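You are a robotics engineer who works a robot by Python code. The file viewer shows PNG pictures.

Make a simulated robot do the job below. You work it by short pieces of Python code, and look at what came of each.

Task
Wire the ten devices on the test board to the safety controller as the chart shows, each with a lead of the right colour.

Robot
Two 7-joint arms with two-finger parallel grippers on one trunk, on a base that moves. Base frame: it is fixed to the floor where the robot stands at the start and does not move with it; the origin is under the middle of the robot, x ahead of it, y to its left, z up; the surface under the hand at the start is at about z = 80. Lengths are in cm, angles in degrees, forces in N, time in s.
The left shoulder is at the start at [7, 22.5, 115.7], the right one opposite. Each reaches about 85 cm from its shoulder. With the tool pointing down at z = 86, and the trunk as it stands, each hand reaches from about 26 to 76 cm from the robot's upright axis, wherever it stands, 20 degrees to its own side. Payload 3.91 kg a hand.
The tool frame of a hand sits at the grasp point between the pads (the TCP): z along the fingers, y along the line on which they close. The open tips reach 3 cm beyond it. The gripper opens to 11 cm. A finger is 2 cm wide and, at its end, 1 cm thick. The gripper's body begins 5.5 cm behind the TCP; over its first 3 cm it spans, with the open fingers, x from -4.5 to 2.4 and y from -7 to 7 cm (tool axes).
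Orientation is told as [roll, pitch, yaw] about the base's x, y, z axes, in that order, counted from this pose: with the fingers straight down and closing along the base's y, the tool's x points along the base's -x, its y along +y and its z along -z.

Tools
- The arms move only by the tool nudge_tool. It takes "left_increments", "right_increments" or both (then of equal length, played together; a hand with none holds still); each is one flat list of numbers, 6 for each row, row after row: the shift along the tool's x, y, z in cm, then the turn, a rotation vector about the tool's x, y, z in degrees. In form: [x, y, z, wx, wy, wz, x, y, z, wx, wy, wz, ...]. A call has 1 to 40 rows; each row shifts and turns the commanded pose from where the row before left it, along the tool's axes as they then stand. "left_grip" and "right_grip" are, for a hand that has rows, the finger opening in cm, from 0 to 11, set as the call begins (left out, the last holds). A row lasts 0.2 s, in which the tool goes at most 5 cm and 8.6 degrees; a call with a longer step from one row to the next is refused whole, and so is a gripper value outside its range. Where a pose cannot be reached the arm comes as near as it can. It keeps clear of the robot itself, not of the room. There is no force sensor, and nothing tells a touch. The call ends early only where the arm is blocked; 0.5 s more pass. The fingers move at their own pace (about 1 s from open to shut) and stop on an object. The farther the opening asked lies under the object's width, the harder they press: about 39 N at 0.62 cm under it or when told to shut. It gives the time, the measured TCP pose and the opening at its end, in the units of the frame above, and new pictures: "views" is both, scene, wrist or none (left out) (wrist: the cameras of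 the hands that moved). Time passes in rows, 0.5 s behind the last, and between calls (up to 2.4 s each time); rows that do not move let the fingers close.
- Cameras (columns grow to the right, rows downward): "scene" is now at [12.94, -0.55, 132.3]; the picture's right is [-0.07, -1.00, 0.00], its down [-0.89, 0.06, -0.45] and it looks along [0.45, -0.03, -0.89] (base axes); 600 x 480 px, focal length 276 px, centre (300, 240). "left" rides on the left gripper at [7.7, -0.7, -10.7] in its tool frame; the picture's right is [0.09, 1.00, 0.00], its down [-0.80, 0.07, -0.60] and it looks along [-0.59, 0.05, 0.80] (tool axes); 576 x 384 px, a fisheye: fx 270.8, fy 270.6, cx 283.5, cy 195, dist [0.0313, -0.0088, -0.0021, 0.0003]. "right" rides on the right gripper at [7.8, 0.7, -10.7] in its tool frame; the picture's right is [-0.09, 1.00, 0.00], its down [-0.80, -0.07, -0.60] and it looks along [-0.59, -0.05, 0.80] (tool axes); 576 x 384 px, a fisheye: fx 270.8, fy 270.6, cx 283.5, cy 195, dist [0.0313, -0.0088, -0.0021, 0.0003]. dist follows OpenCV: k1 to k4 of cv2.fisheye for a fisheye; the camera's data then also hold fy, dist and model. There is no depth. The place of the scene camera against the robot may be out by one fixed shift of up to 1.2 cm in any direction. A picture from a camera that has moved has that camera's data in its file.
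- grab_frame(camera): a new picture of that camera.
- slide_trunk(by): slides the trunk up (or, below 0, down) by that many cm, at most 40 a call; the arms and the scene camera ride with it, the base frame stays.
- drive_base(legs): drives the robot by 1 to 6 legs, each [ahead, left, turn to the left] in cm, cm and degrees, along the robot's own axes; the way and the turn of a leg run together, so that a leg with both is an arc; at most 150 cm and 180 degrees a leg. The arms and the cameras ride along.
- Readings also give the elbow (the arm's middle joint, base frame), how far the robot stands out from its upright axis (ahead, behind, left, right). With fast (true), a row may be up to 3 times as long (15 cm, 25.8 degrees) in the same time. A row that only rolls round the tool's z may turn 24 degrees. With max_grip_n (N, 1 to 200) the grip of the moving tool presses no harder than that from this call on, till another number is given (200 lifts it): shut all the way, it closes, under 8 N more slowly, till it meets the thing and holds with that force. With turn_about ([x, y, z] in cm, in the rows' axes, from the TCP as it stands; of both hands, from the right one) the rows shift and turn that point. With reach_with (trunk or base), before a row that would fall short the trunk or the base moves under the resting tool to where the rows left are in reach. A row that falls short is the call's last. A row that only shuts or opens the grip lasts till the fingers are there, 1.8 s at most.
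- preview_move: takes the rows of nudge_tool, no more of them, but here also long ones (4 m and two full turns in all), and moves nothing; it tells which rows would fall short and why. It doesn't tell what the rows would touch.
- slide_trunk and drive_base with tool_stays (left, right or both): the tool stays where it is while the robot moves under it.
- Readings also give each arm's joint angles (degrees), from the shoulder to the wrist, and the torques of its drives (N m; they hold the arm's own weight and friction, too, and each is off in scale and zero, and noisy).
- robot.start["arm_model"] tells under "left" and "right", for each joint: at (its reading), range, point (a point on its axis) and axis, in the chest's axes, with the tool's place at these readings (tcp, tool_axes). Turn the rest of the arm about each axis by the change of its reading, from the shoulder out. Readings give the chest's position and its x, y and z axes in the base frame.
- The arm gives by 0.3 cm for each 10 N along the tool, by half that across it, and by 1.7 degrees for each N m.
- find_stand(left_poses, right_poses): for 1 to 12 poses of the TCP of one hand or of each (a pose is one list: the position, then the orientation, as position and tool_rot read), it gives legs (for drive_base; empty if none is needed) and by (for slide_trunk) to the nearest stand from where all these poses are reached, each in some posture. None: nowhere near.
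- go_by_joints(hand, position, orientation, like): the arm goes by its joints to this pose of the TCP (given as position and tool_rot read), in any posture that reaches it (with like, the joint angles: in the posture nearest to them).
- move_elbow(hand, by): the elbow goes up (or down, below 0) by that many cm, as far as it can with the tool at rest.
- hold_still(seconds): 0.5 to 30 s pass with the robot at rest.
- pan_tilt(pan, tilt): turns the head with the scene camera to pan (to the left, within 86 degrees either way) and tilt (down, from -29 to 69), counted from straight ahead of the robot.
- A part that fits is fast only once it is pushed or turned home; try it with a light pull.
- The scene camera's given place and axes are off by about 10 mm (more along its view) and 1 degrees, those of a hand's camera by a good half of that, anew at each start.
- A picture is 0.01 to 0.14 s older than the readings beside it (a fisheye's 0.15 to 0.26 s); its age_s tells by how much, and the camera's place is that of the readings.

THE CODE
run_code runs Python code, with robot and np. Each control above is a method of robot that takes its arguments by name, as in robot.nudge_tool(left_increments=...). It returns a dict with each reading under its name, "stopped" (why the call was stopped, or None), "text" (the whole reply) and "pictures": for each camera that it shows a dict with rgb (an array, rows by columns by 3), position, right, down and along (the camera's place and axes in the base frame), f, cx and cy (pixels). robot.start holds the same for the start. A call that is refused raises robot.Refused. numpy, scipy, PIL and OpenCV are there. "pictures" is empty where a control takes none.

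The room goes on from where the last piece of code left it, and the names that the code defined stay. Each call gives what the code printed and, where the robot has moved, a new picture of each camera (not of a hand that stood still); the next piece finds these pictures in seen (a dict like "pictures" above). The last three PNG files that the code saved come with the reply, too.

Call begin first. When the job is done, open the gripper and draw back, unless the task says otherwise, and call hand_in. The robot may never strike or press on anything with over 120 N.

Request:
begin()

```text
The code runs in /workdir/runs/start0.
time_s: 0.0
left_position: [53.79, 25.14, 116.19]
left_tool_rot: [0.0, 0.2, 0.1]
left_width: 11.0
left_joint angles: [147.7, 18.1, -145.9, 73.4, -83.7, 58.6, 120.3]
left_joint torques: [22.19, -0.42, 3.23, -5.66, -0.23, -0.11, 0.01]
left_elbow: [23.92, 30.77, 139.38]
right_position: [32.68, -18.49, 118.3]
right_tool_rot: [-0.1, 0.0, 0.1]
right_width: 10.99
right_joint angles: [0.9, 146.4, 44.7, 122.0, -75.0, 66.6, 156.5]
right_joint torques: [6.63, 2.55, 3.22, -7.88, 0.18, 0.01, -0.07]
right_elbow: [8.26, -37.97, 141.49]
trunk travel left (down, up): [-65.2, 28.8]
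robot x, y, heading: [0.2, -0.23, 0.0]
stands out: [58.9, 26.5, 38.5, 45.7]
chest position: [0.38, -0.04, 115.62]
chest axes: [[1.0, 0.0, -0.0033], [0.0, 1.0, 0.0], [0.0033, 0.0, 1.0]]
head pan, tilt: [-4.1, 63.1]
at 0 s; pictures: scene, right, left
```

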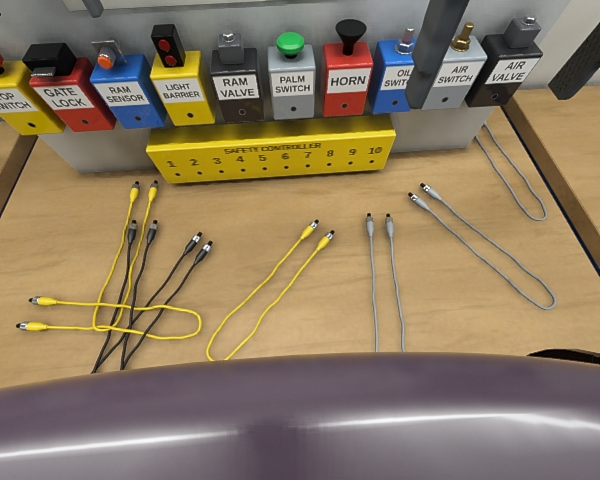

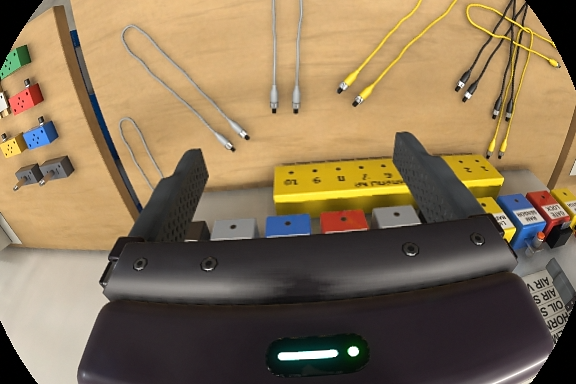

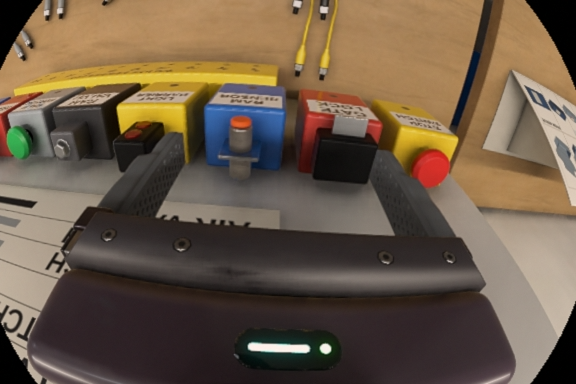

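```python
import numpy as np, cv2
from PIL import Image
print(robot.start.keys())
for k,v in robot.start.items():
    if k not in ('pictures','text'): print(k, v)
def save(p,name,scale=1,crop=None):
    im=p['rgb'] if isinstance(p,dict) else p
    if crop is not None:
        x0,y0,x1,y1=crop; im=im[y0:y1,x0:x1]
    if scale!=1: im=cv2.resize(np.ascontiguousarray(im),None,fx=scale,fy=scale,interpolation=cv2.INTER_CUBIC)
    Image.fromarray(im).save(name)
S0=robot.start['pictures']
print({k:v for k,v in S0['scene'].items() if k!='rgb'})
r=robot.pan_tilt(pan=0,tilt=25)
save(r['pictures']['scene'],'a.png',2)
```

```text
dict_keys(['stopped', 'text', 'time_s', 'left_position', 'left_tool_rot', 'left_width', 'left_joint angles', 'left_joint torques', 'left_elbow', 'right_position', 'right_tool_rot', 'right_width', 'right_joint angles', 'right_joint torques', 'right_elbow', 'trunk travel left (down, up)', 'robot x, y, heading', 'stands out', 'chest position', 'chest axes', 'head pan, tilt', 'pictures', 'arm_model'])
stopped None
time_s 0.0
left_position [53.79, 25.14, 116.19]
left_tool_rot [0.0, 0.2, 0.1]
left_width 11.0
left_joint angles [147.7, 18.1, -145.9, 73.4, -83.7, 58.6, 120.3]
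left_joint torques [22.19, -0.42, 3.23, -5.66, -0.23, -0.11, 0.01]
left_elbow [23.92, 30.77, 139.38]
right_position [32.68, -18.49, 118.3]
right_tool_rot [-0.1, 0.0, 0.1]
right_width 10.99
right_joint angles [0.9, 146.4, 44.7, 122.0, -75.0, 66.6, 156.5]
right_joint torques [6.63, 2.55, 3.22, -7.88, 0.18, 0.01, -0.07]
right_elbow [8.26, -37.97, 141.49]
trunk travel left (down, up) [-65.2, 28.8]
robot x, y, heading [0.2, -0.23, 0.0]
stands out [58.9, 26.5, 38.5, 45.7]
chest position [0.38, -0.04, 115.62]
chest axes [[1.0, 0.0, -0.0033], [0.0, 1.0, 0.0], [0.0033, 0.0, 1.0]]
head pan, tilt [-4.1, 63.1]
arm_model {'left': {'at': [147.7, 18.07, -145.93, 73.45, -83.74, 58.64, 120.35], 'range': [[-66.0, 170.0], [-23.0, 147.0], [-147.0, 147.0], [2.0, 144.0], [-84.0, 84.0], [-115.0, 115.0], [-172.0, 172.0]], 'point': [[6.62, 15.51, 0.04], [6.62, 22.51, 0.04], [11.17, 25.3, 7.29], [23.37, 30.75, 23.61], [49.68, 19.62, 23.85], [52.94, 25.14, 19.96], [52.97, 25.14, 14.46]], 'axis': [[0.0, -1.0, 0.0], [-0.847, 0.0, 0.5316], [-0.5054, -0.3103, -0.8052], [0.3378, 0.7875, -0.5155], [-0.2582, -0.4491, -0.8553], [-0.8628, 0.5054, -0.0049], [-0.0057, 0.0, 1.0]], 'slides': [False, False, False, False, False, False, False], 'tcp': [53.05, 25.14, 0.96], 'tool_axes': [[-1.0, 0.0003, -0.0057], [0.0003, 1.0, 0.0], [0.0057, 0.0, -1.0]]}, 'right': {'at': [0.92, 146.41, 44.75, 122.01, -74.96, 66.61, 156.47], 'range': [[-66.0, 170.0], [-23.0, 147.0], [-147.0, 147.0], [2.0, 144.0], [-84.0, 84.0], [-115.0, 115.0], [-172.0, 172.0]], 'point': [[6.62, -15.49, 0.04], [6.62, -22.49, 0.04], [6.47, -27.47, 7.54], [7.54, -37.92, 25.83], [25.48, -15.7, 24.83], [31.81, -18.45, 21.89], [31.84, -18.45, 16.39]], 'axis': [[0.0, -1.0, 0.0], [-0.9998, 0.0, -0.0193], [-0.0161, -0.5532, 0.8329], [-0.7114, 0.5916, 0.3792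], [0.3588, -0.1582, 0.9199], [0.3989, 0.917, 0.0022], [0.0057, -0.0001, -1.0]], 'slides': [False, False, False, False, False, False, False], 'tcp': [31.92, -18.45, 2.89], 'tool_axes': [[-1.0, -0.0004, -0.0057], [-0.0004, 1.0, -0.0001], [0.0057, -0.0001, -1.0]]}}
{'position': array([ 12.94,  -0.55, 132.3 ]), 'right': array([-7.170e-02, -9.974e-01,  2.000e-04]), 'down': array([-0.891 ,  0.064 , -0.4495]), 'along': array([ 0.4483, -0.0324, -0.8933]), 'f': 276.4, 'cx': 300.0, 'cy': 240.0, 'age_s': 0.03}
at 1 s; pictures: scene, a.png
```

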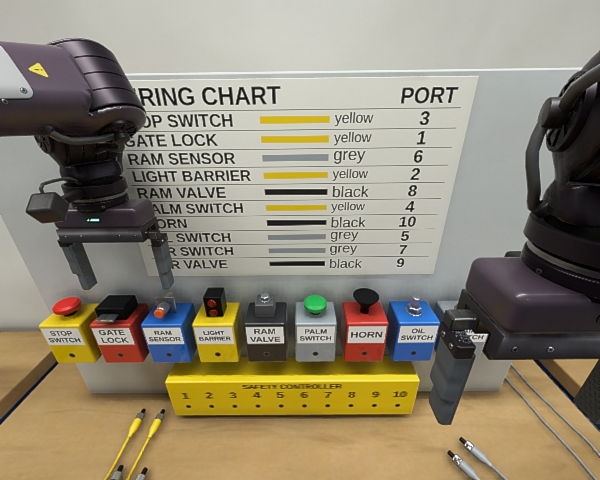

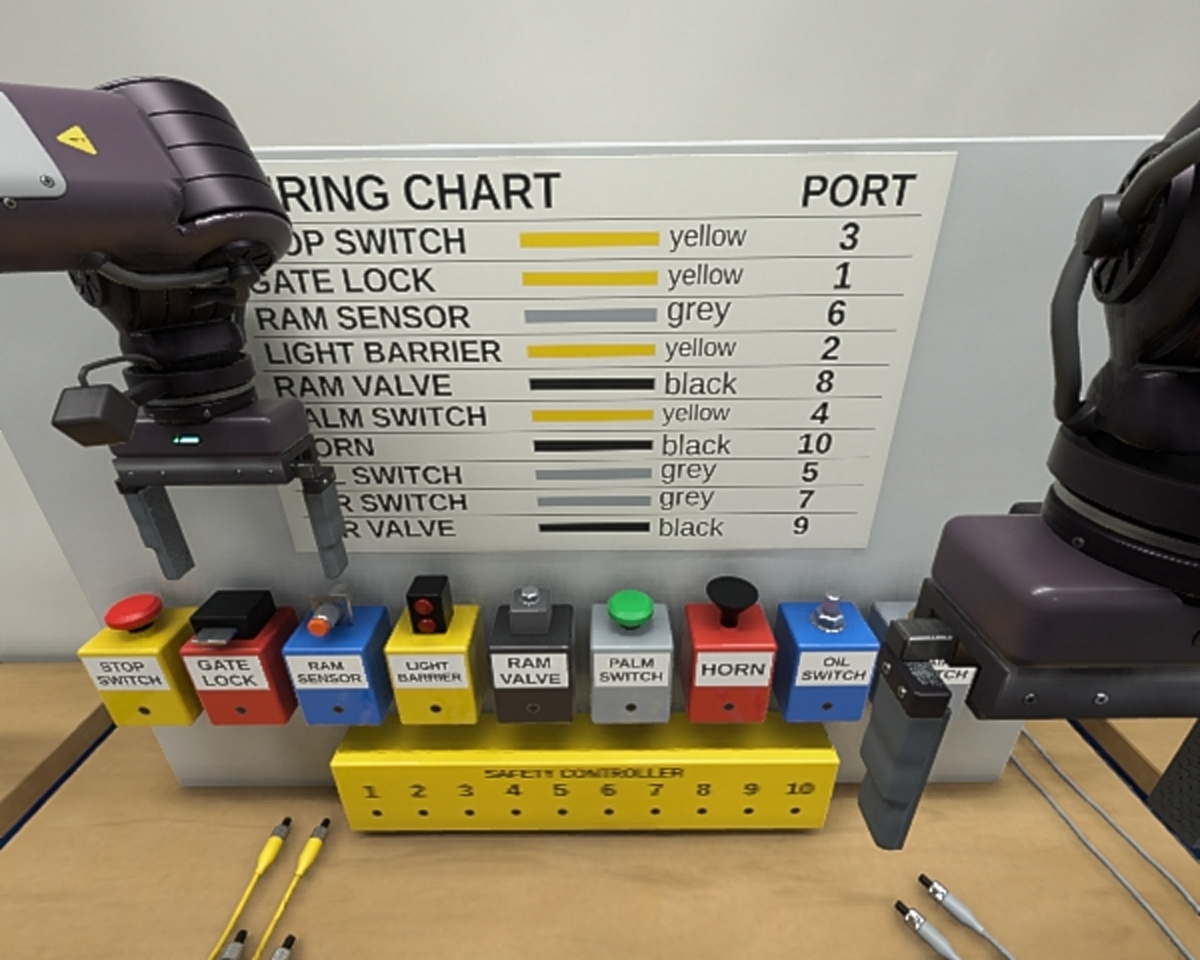

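```python
P={}
for nm,(pan,tilt) in dict(L=(50,55),R=(-50,55),D=(0,69)).items():
    r=robot.pan_tilt(pan=pan,tilt=tilt)
    P[nm]=r['pictures']['scene']
    save(P[nm],f'{nm}.png',2)
```

```text
at 7 s; pictures: scene, L.png, R.png, D.png
```

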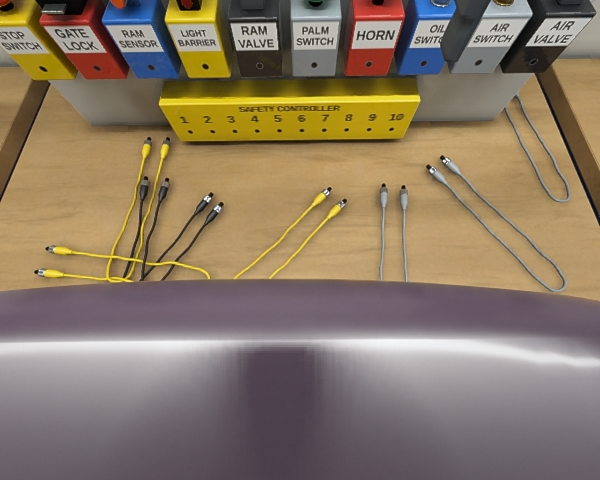

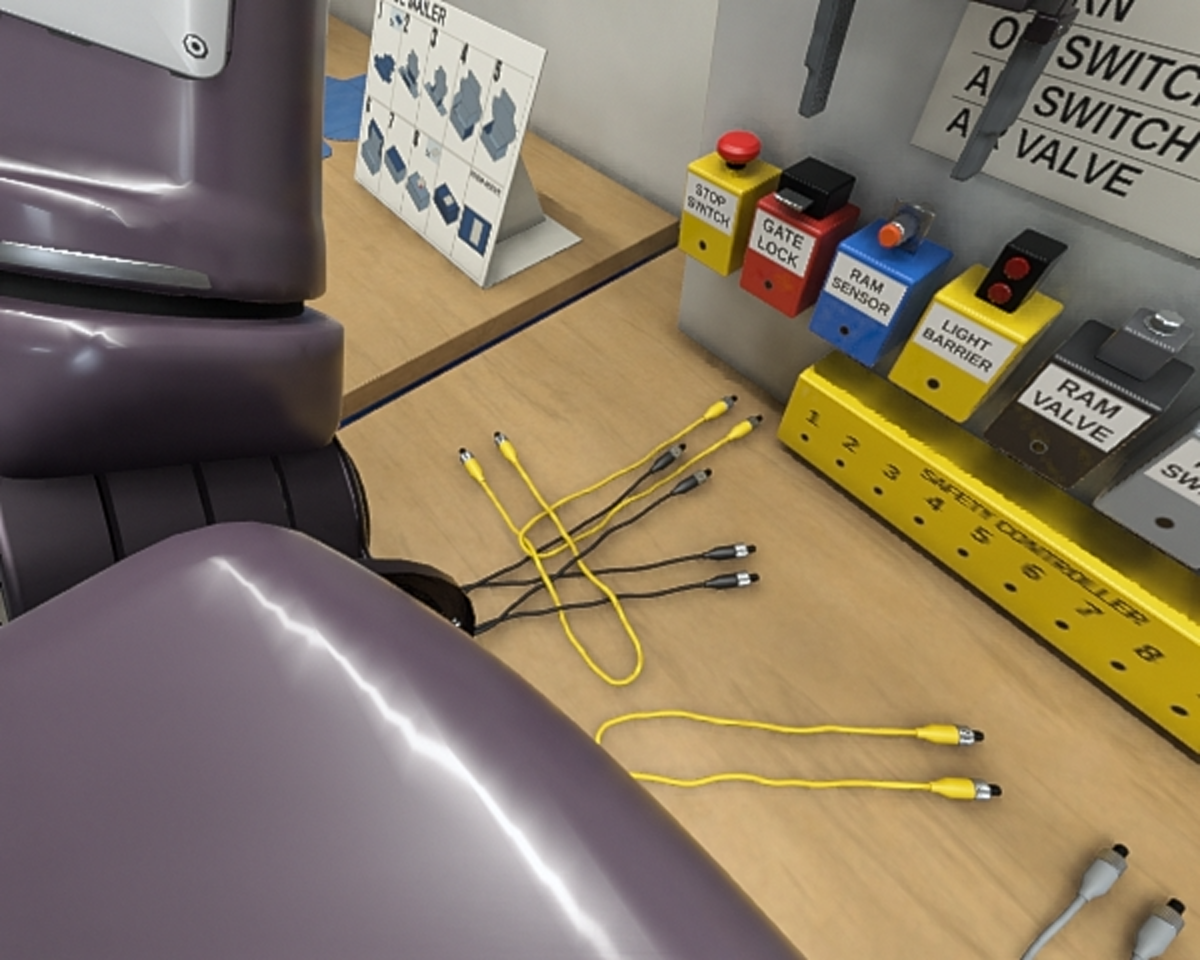

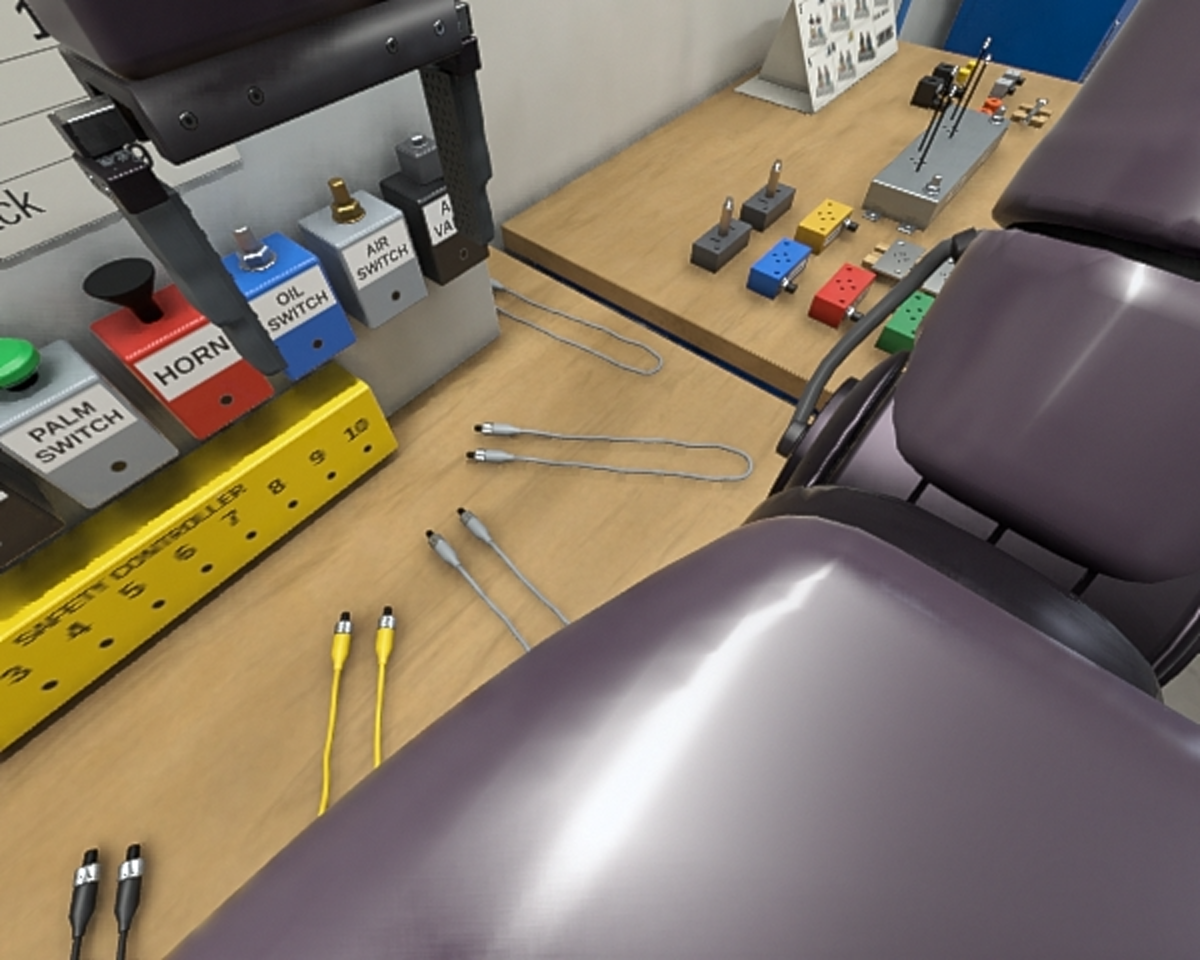

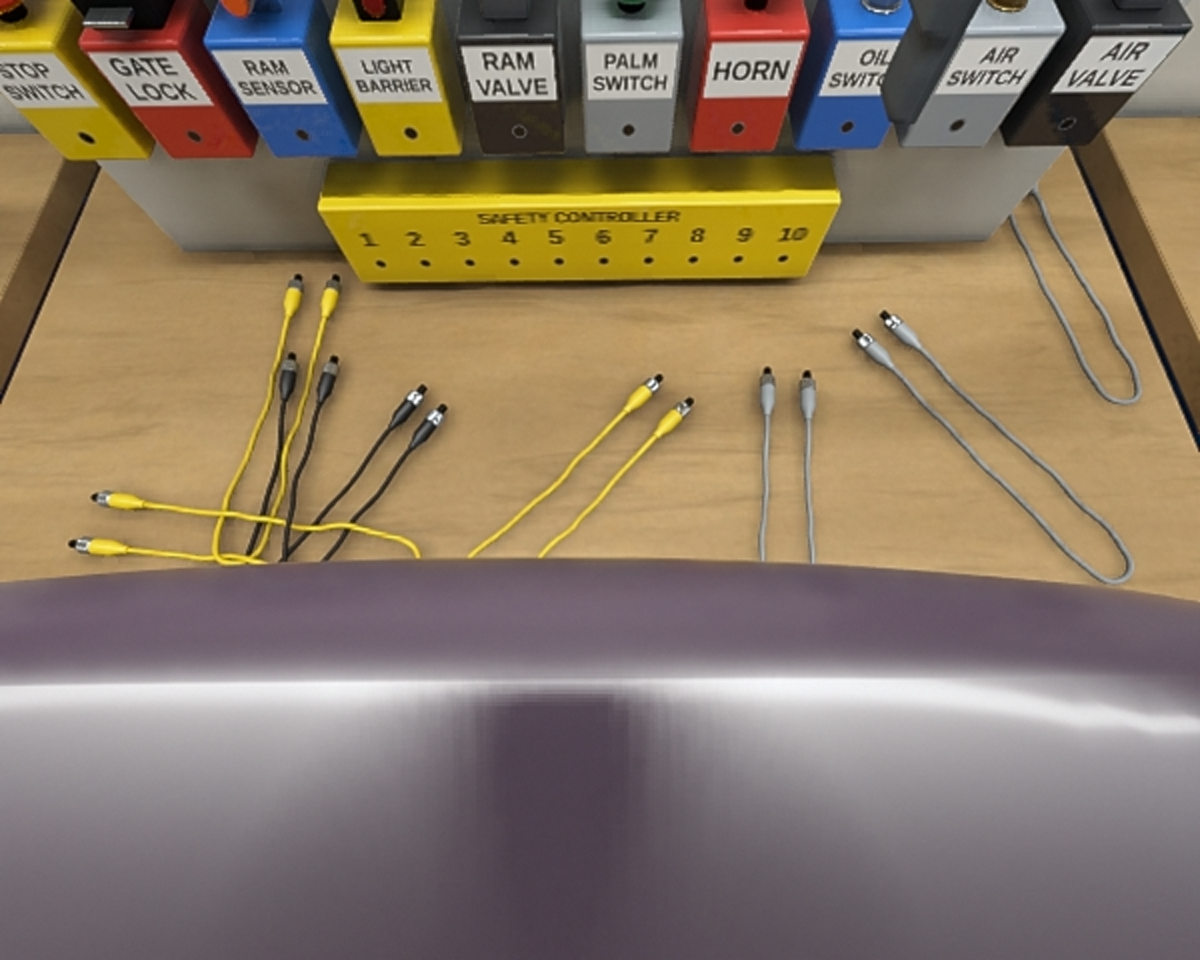

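```python
from scipy.spatial.transform import Rotation as Rot, Slerp
from scipy.optimize import least_squares
import pickle, time
R0=np.diag([-1.,1,-1])
def rpy2R(rpy): return Rot.from_euler('xyz',rpy,degrees=True).as_matrix()@R0
def R2rpy(R): return Rot.from_matrix(R@R0.T).as_euler('xyz',degrees=True)
def camR(p): 
    M=np.array([p['right'],p['down'],p['along']],float).T
    U,_,Vt=np.linalg.svd(M); return U@Vt
def ray_cam(p,uv):
    uv=np.asarray(uv,float)
    fy=p.get('fy',p['f'])
    x=(uv[...,0]-p['cx'])/p['f']; y=(uv[...,1]-p['cy'])/fy
    if 'dist' in p and p['dist'] is not None:
        k=p['dist']; td=np.hypot(x,y)+1e-12; t=td.copy()
        for _ in range(10):
            f=t*(1+k[0]*t**2+k[1]*t**4+k[2]*t**6+k[3]*t**8)-td
            df=1+3*k[0]*t**2+5*k[1]*t**4+7*k[2]*t**6+9*k[3]*t**8
            t=t-f/df
        return np.stack([np.sin(t)*x/td,np.sin(t)*y/td,np.cos(t)],-1)
    d=np.stack([x,y,np.ones_like(x)],-1); return d/np.linalg.norm(d,axis=-1,keepdims=True)
def ray(p,uv): return ray_cam(p,uv)@camR(p).T
def proj_cam(p,c):
    fy=p.get('fy',p['f'])
    if 'dist' in p and p['dist'] is not None:
        k=p['dist']; r=np.hypot(c[...,0],c[...,1])+1e-12; t=np.arctan2(r,c[...,2])
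        td=t*(1+k[0]*t**2+k[1]*t**4+k[2]*t**6+k[3]*t**8)
        return np.stack([p['cx']+p['f']*td*c[...,0]/r,p['cy']+fy*td*c[...,1]/r],-1)
    return np.stack([p['cx']+p['f']*c[...,0]/c[...,2],p['cy']+fy*c[...,1]/c[...,2]],-1)
def proj(p,X): return proj_cam(p,(np.asarray(X,float)-np.asarray(p['position']))@camR(p))
def onplane(p,uv,ax,val):
    d=ray(p,uv); o=np.asarray(p['position'],float); t=(val-o[ax])/d[...,ax]; return o+d*t[...,None]
def tri(obs):
    A=np.zeros((3,3));b=np.zeros(3)
    for p,uv in obs:
        d=ray(p,uv);M=np.eye(3)-np.outer(d,d);A+=M;b+=M@np.asarray(p['position'])
    X=np.linalg.solve(A,b); return X,[np.round(proj(p,X)-uv,1) for p,uv in obs]
np.set_printoptions(precision=2,suppress=True,linewidth=160)
print({k:v for k,v in S0['right'].items() if k!='rgb'})
D=P['D']
for nm,uv in dict(boardL=(186,250),boardR=(992,240),y1=(296,280),yc=(657,380),g1=(767,372),g2=(886,316),yl=(95,497),gloop=(1125,402),tabL=(0,405),tabR=(1200,455)).items():
    print(nm,onplane(D,np.array(uv)/2,2,80))
print('port10',tri([(D,np.array([782,258])/2),(S0['right'],(291,174))]))
print('oil',tri([(D,np.array([848,126])/2),(S0['right'],(290,225))]))
print('g1',tri([(D,np.array([767,368])/2),(S0['right'],(296,113))]))
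```

```text
{'position': array([ 24.91, -17.71, 128.97]), 'right': array([ 0.09,  1.  , -0.  ]), 'down': array([ 0.8 , -0.07,  0.59]), 'along': array([ 0.59, -0.05, -0.8 ]), 'f': 270.8, 'cx': 283.5, 'cy': 195.0, 'fy': 270.6, 'dist': array([ 0.03, -0.01, -0.  ,  0.  ]), 'model': 'fisheye', 'age_s': 0.242}
boardL [61.36 49.23 80.  ]
boardR [ 62.73 -47.21  80.  ]
y1 [56.89 35.25 80.  ]
yc [43.42 -6.2  80.  ]
g1 [ 44.4  -18.15  80.  ]
g2 [ 51.71 -32.4   80.  ]
yl [30.19 49.89 80.  ]
gloop [ 40.66 -55.62  80.  ]
tabL [40.5  63.28 80.  ]
tabR [ 34.53 -61.16  80.  ]
port10 (array([ 50.63, -18.14,  89.1 ]), [array([2.2, 3.8]), array([2.9, 3.8])])
oil (array([ 50.12, -18.61, 102.74]), [array([1.9, 5.6]), array([3.3, 5.1])])
g1 (array([ 40.61, -16.54,  85.71]), [array([2.2, 2.9]), array([2.7, 3.2])])
at 7 s; pictures: none, as the robot has not moved
```

```python
LOG=[]   # all pictures with robot state
ST={'r':robot.start}
CMD={h:(np.array(robot.start[h+'_position'],float),rpy2R(robot.start[h+'_tool_rot'])) for h in('left','right')}
def upd(r):
    ST['r']=r; 
    return r
def meas(h,r=None):
    r=r or ST['r']; return np.array(r[h+'_position'],float),rpy2R(r[h+'_tool_rot'])
def resync(hs=('left','right')):
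    for h in hs: CMD[h]=meas(h)
def rows_to(p0,Ra,p1,Rb,n):
    rv=Rot.from_matrix(Ra.T@Rb).as_rotvec(); rows=[]
    R=Ra.copy()
    for i in range(n):
        rows+=list(R.T@((p1-p0)/n))+list(np.degrees(rv/n))
        R=R@Rot.from_rotvec(rv/n).as_matrix()
    return rows
def nrows(p0,Ra,p1,Rb,step,rstep):
    return max(1,int(np.ceil(max(np.linalg.norm(p1-p0)/step,np.degrees(Rot.from_matrix(Ra.T@Rb).magnitude())/rstep)-1e-9)))
def show(r=None,hs=('left','right')):
    r=r or ST['r']
    for h in hs:
        print(h,r[h+'_position'],r[h+'_tool_rot'],'w',r[h+'_width'],'q',r[h+'_joint angles'])
    if r['stopped']: print('STOPPED',r['stopped'])
def move(h,p=None,R=None,grip=None,step=3.,rstep=7.,views='none',pad=0,**kw):
    p0,Ra=CMD[h]
    p1=p0 if p is None else np.array(p,float)
    Rb=Ra if R is None else (rpy2R(R) if np.ndim(R)==1 else R)
    n=nrows(p0,Ra,p1,Rb,step,rstep)
    rows=rows_to(p0,Ra,p1,Rb,n)+[0.]*6*pad
    while rows:
        a={h+'_increments':[float(x) for x in rows[:240]],'views':views if len(rows)<=240 else 'none'}; rows=rows[240:]
        if grip is not None: a[h+'_grip']=float(grip)
        r=upd(robot.nudge_tool(**a,**kw))
        if r['stopped']:
            print('STOPPED',r['stopped']); print(r['text'][:600]); resync([h]); return r
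    CMD[h]=(p1,Rb)
    pm,Rm=meas(h)
    e=np.linalg.norm(pm-p1); er=np.degrees(Rot.from_matrix(Rm.T@Rb).magnitude())
    if e>0.4 or er>1.5: print('  dev',h,pm-p1,round(er,1))
    return r
def grab(c):
    r=robot.grab_frame(camera=c); p=r['pictures'][c]; p['cam']=c; p['st']={k:v for k,v in ST['r'].items() if k not in('pictures','text')}
    LOG.append(p); p['id']=len(LOG)-1; return p
r=move('left',[34,25,118],[0,0,0]); show()
print(r['text'])
r=robot.grab_frame(camera='left'); print(r.keys()); print(r['text']); print(r['pictures']['left']['right'].tolist(), r['pictures']['left']['position'].tolist(), r['pictures']['left']['dist'].tolist())
```

```text
dev left [ 6.38 -0.06 -0.83] 0.3
left [40.38, 24.94, 117.17] [0.0, 0.3, 0.1] w 11.0 q [169.3, 34.5, -142.0, 107.4, -84.4, 56.3, 135.5]
right [32.88, -18.38, 118.15] [-0.1, 0.1, 0.1] w 10.99 q [0.7, 146.6, 44.6, 121.8, -74.9, 66.6, 156.4]
time_s: 8.3
left_position: [40.38, 24.94, 117.17]
left_tool_rot: [0.0, 0.3, 0.1]
left_width: 11.0
left_joint angles: [169.3, 34.5, -142.0, 107.4, -84.4, 56.3, 135.5]
left_joint torques: [14.55, -2.72, 4.21, -5.16, -0.33, 0.0, -0.07]
left_elbow: [13.23, 38.71, 140.5]
left hand out of reach, approached as far as the arm can: row 5 (row 5: joint 1, 5 at its end (1 is at the shoulder); short by 0.8 cm and 0.0 degrees)
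right_position: [32.88, -18.38, 118.15]
right_tool_rot: [-0.1, 0.1, 0.1]
right_width: 10.99
right_joint angles: [0.7, 146.6, 44.6, 121.8, -74.9, 66.6, 156.4]
right_joint torques: [7.29, 1.9, 3.6, -7.58, 0.04, 0.12, -0.03]
right_elbow: [8.39, -38.02, 141.42]
left joints allow a turn about the tool's z of: [300.0, -30.0]
trunk travel left (down, up): [-65.2, 28.8]
robot x, y, heading: [0.2, -0.23, 0.0]
stands out: [45.7, 26.5, 46.4, 45.6]
chest position: [0.4, -0.02, 115.61]
chest axes: [[1.0, 0.0, -0.0035], [0.0, 1.0, -0.0001], [0.0035, 0.0001, 1.0]]
head pan, tilt: [-0.1, 68.7]
dict_keys(['stopped', 'text', 'taken', 'pictures'])
taken
[-0.089, 0.996, -0.001] [32.84, 24.32, 127.83] [0.0313, -0.0088, -0.0021, 0.0003]
at 8 s; pictures: scene, left
```

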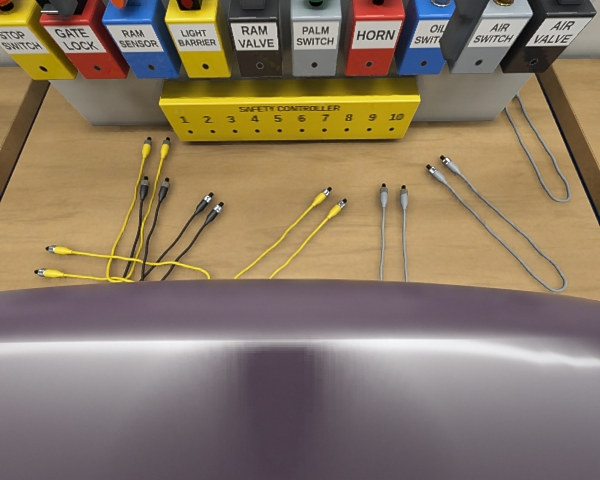

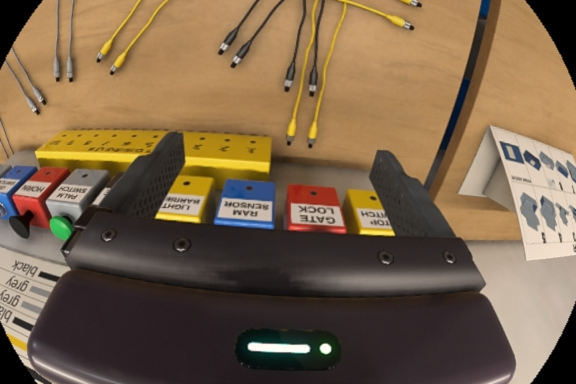

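```python
resync()
pl=grab('left'); pr=grab('right'); ps=grab('scene')
upd(robot.pan_tilt(pan=0,tilt=50)); ps=grab('scene')
r=upd(robot.drive_base(legs=[[-25,0,0]])); print(r['text']); resync()
ps=grab('scene'); save(ps,'a.png',2)
pl=grab('left'); pr=grab('right'); save(pl,'b.png',2); save(pr,'c.png',2)
```

```text
time_s: 11.9
left_position: [15.94, 25.07, 117.34]
left_tool_rot: [0.0, 0.2, 0.1]
left_width: 11.0
left_joint angles: [169.4, 34.5, -142.0, 107.4, -84.5, 56.3, 135.4]
left_joint torques: [12.77, -3.24, 3.84, -5.72, -0.15, -0.13, -0.07]
left_elbow: [-11.17, 38.4, 140.09]
right_position: [8.27, -18.51, 118.32]
right_tool_rot: [-0.1, 0.0, 0.1]
right_width: 10.99
right_joint angles: [0.7, 146.5, 44.7, 121.9, -74.9, 66.6, 156.4]
right_joint torques: [6.02, 2.89, 2.93, -8.23, 0.19, -0.07, -0.11]
right_elbow: [-16.57, -38.07, 141.43]
trunk travel left (down, up): [-65.2, 28.8]
robot x, y, heading: [-24.33, 0.08, -0.0]
stands out: [45.5, 26.5, 46.4, 45.6]
chest position: [-24.24, 0.0, 115.65]
chest axes: [[1.0, 0.0, -0.0021], [0.0, 1.0, -0.0002], [0.0021, 0.0002, 1.0]]
head pan, tilt: [-0.1, 50.1]
at 12 s; pictures: scene, right, left, a.png, b.png, c.png
```

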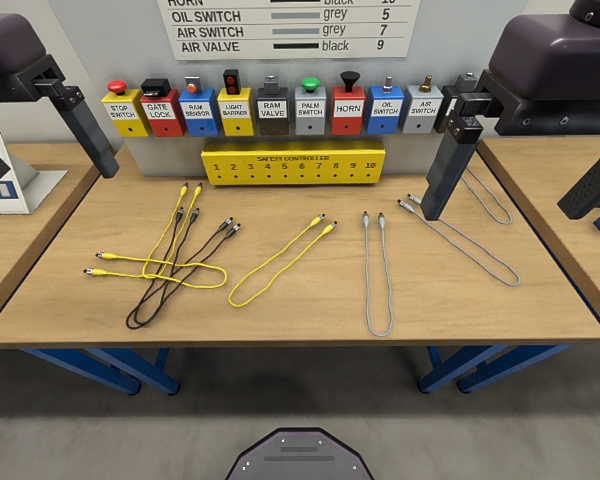

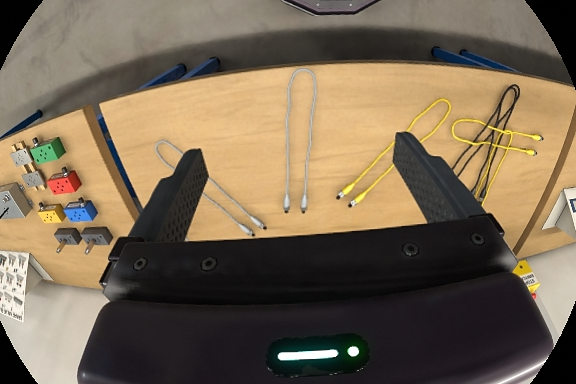

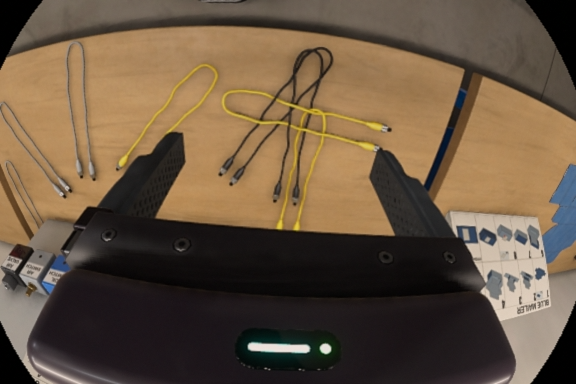

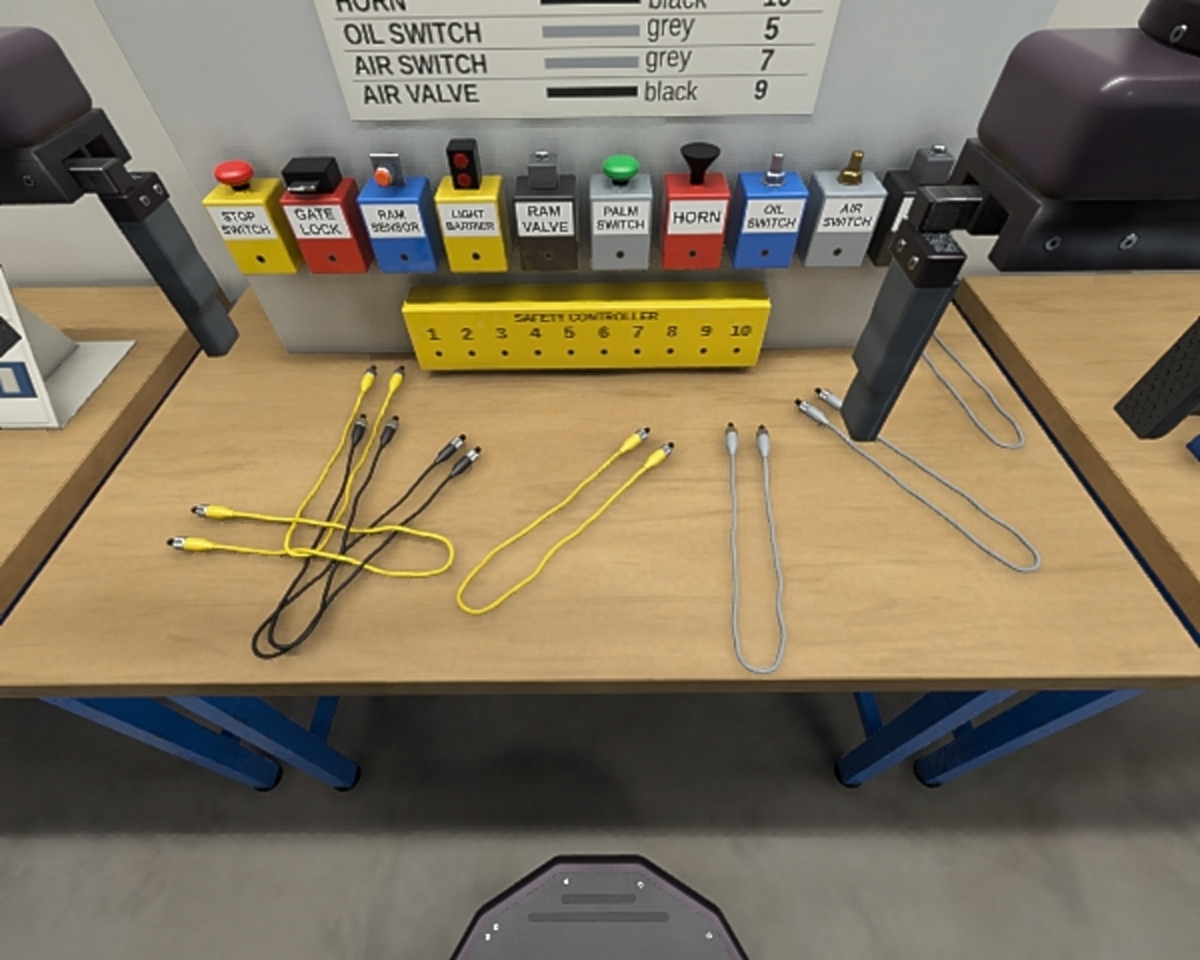

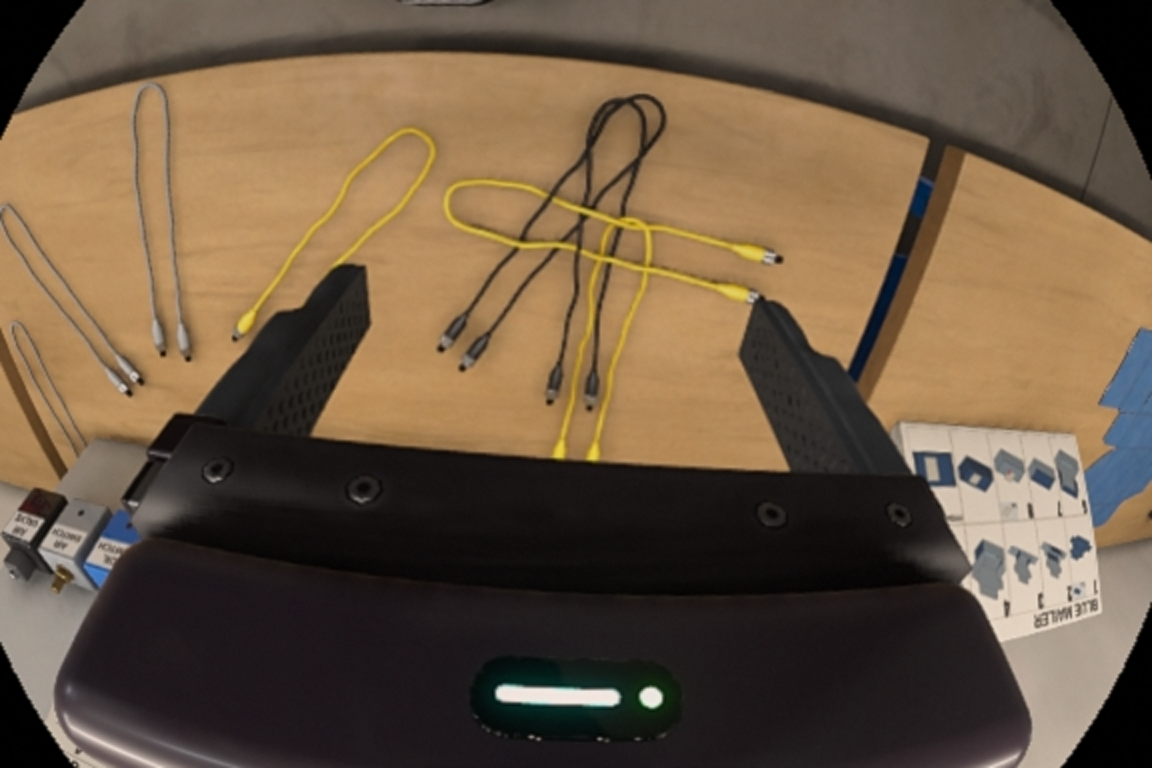

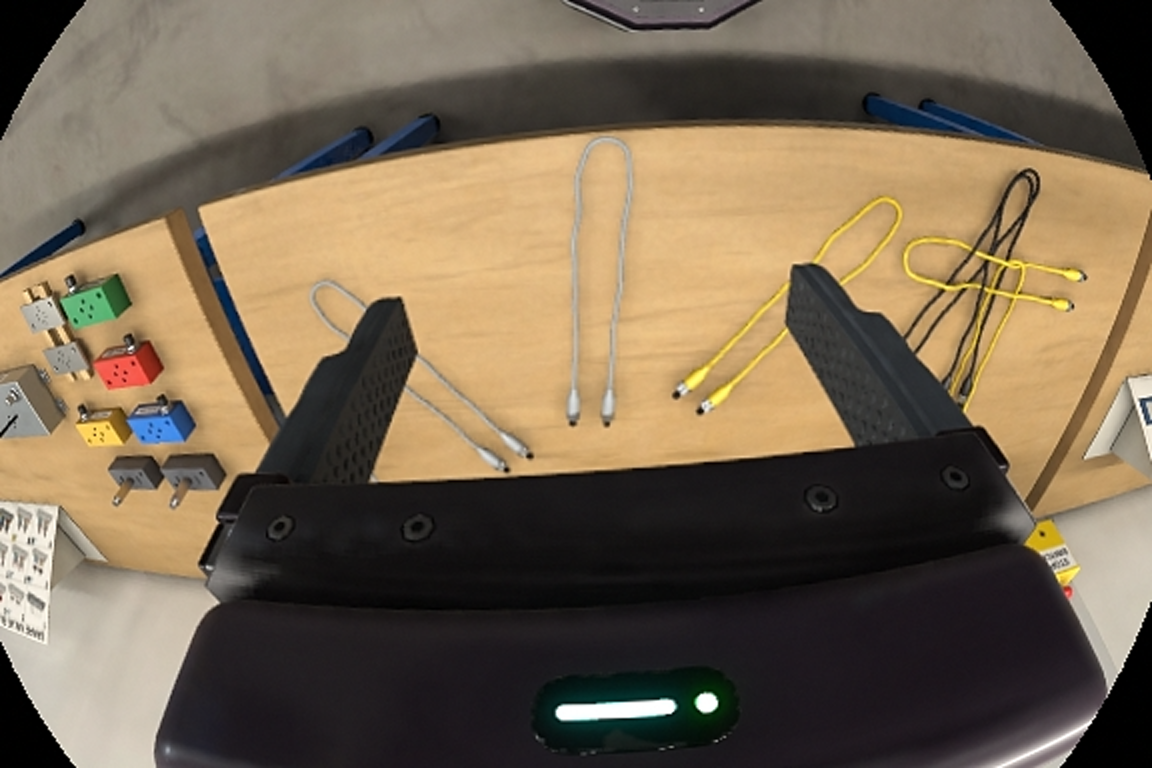

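```python
ims=[]
for pan,tilt in [(80,40),(45,25),(0,5),(-45,25),(-80,40),(0,69)]:
    upd(robot.pan_tilt(pan=pan,tilt=tilt)); p=grab('scene'); ims.append(p['rgb'])
save(np.vstack([np.hstack(ims[:3]),np.hstack(ims[3:])]),'a.png')
```

```text
at 22 s; pictures: scene, a.png
```

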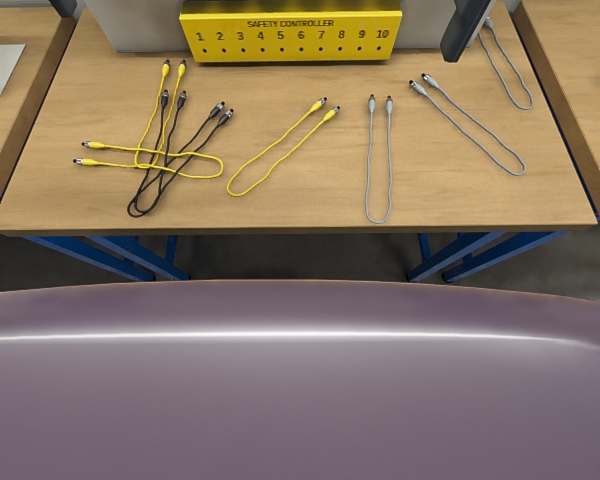

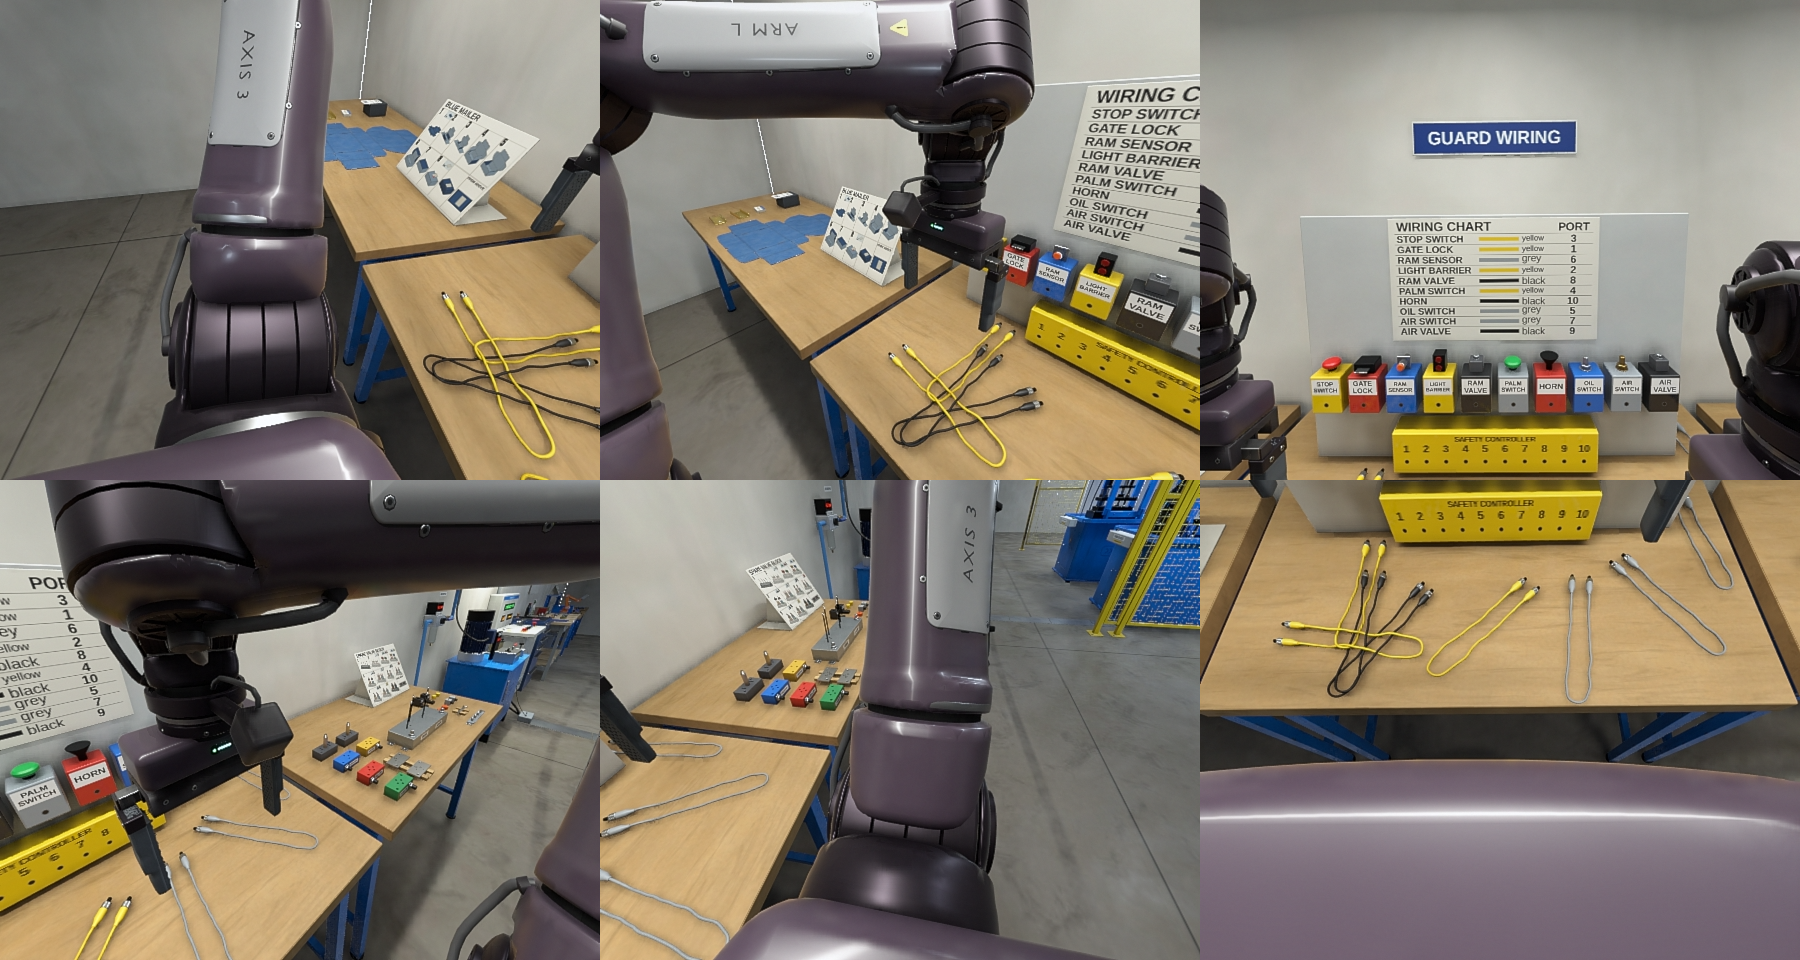

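```python
for p in LOG: print(p['id'],p['cam'],p['position'],p['st']['head pan, tilt'])
A=LOG[3]; B=LOG[4]; save(A,'a.png',2)
for nm,ua,ub in [('p1',(381,263),(439,354)),('p10',(782,258),(737,350)),('d1',(87,137),(261,259)),('d5',(519,131),(547,254)),('d9',(957,125),(836,251)),('g1',(767,368),(731,424)),('yl',(91,497),(193,510)),('boardL',(186,250),(289,352))]:
    print(nm,tri([(D,np.array(ua)/2),(B,np.array(ub)/2)]))
AM=robot.start['arm_model']
def fk(h,q,full=False):
    m=AM[h]; R=np.eye(3); t=np.zeros(3); pts=[];axs=[]
    for i in range(7):
        a=np.array(m['axis'][i]);a=a/np.linalg.norm(a); pt=np.array(m['point'][i])
        pts.append(R@pt+t); axs.append(R@a)
        th=np.radians(q[i]-m['at'][i]); K=np.array([[0,-a[2],a[1]],[a[2],0,-a[0]],[-a[1],a[0],0]])
        Ri=np.eye(3)+np.sin(th)*K+(1-np.cos(th))*K@K
        t=t+R@(pt-Ri@pt); R=R@Ri
    p=R@np.array(m['tcp'])+t; Rt=R@np.array(m['tool_axes']).T
    return (p,Rt,np.array(pts),np.array(axs)) if full else (p,Rt)
for h in('left','right'):
    p,Rt=fk(h,ST['r'][h+'_joint angles']); C=np.array(ST['r']['chest axes']).T
    print(C@p+ST['r']['chest position'],R2rpy(C@Rt),meas(h)[0])
    print(fk(h,[0]*7,True))
```

```text
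0 left [ 32.84  24.32 127.83] [-0.1, 68.7]
1 right [ 25.11 -17.7  128.79] [-0.1, 68.7]
2 scene [ 12.03   0.   131.6 ] [-0.1, 68.7]
3 scene [ 14.77   0.01 134.22] [-0.1, 50.1]
4 scene [ -9.69   0.01 134.23] [-0.1, 50.1]
5 left [  8.17  24.38 127.88] [-0.1, 50.1]
6 right [  0.54 -17.75 129.11] [-0.1, 50.1]
7 scene [-17.19  10.43 135.99] [79.9, 40.1]
8 scene [-10.77   8.27 138.94] [44.9, 24.9]
9 scene [ -7.13   0.03 143.06] [0.0, 5.0]
10 scene [-10.79  -8.25 138.95] [-45.1, 24.9]
11 scene [-17.19 -10.4  136.02] [-79.9, 40.0]
12 scene [-12.46   0.02 131.62] [0.0, 68.6]
p1 (array([54.48, 22.95, 85.25]), [array([0.7, 0.3]), array([-0.5, -0.2])])
p10 (array([ 55.31, -19.63,  85.14]), [array([ 0.6, -0.2]), array([-0.4,  0.2])])
d1 (array([ 53.65,  40.95, 100.04]), [array([1. , 0.7]), array([-0.5, -0.5])])
d5 (array([ 54.02,   6.35, 100.35]), [array([0.3, 0.1]), array([-0.2, -0. ])])
d9 (array([ 54.51, -28.74, 100.44]), [array([-0.1,  0.1]), array([ 0.1, -0. ])])
g1 (array([ 43.96, -17.75,  81.52]), [array([ 0.4, -0.1]), array([-0.3,  0.1])])
yl (array([29.46, 48.19, 81.85]), [array([1.4, 0.4]), array([-0.9, -0.4])])
boardL (array([59.98, 47.82, 81.41]), [array([0.3, 0.1]), array([-0.2, -0.1])])
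[ 15.52  24.92 117.39] [ 0.01 -0.04 -0.07] [ 15.97  25.07 117.33]
(array([  6.9 ,  22.52, -84.96]), array([[-1.,  0.,  0.],
       [ 0.,  1.,  0.],
       [-0.,  0., -1.]]), array([[  6.62,  15.51,   0.04],
       [  6.62,  22.51,   0.04],
       [  6.65,  22.51,  -8.96],
       [  8.72,  22.51, -29.95],
       [  6.81,  22.51, -58.46],
       [  6.84,  22.52, -65.96],
       [  6.86,  22.52, -71.46]]), array([[ 0., -1.,  0.],
       [ 1.,  0.,  0.],
       [-0., -0.,  1.],
       [-0., -1., -0.],
       [ 1., -0.,  0.],
       [-0., -1., -0.],
       [-0., -0.,  1.]]))
[  7.91 -18.54 118.47] [-0.01 -0.11  0.06] [  8.3  -18.51 118.31]
(array([  6.89, -22.49, -84.97]), array([[-1.,  0.,  0.],
       [ 0.,  1., -0.],
       [-0., -0., -1.]]), array([[  6.62, -15.49,   0.04],
       [  6.62, -22.49,   0.04],
       [  6.64, -22.49,  -8.96],
       [  8.71, -22.48, -29.95],
       [  6.8 , -22.49, -58.47],
       [  6.82, -22.49, -65.97],
       [  6.84, -22.49, -71.47]]), array([[ 0., -1.,  0.],
       [-1.,  0., -0.],
       [ 0., -0., -1.],
       [ 0., -1.,  0.],
       [-1., -0., -0.],
       [-0., -1.,  0.],
       [ 0., -0., -1.]]))
at 22 s; pictures: a.png
```

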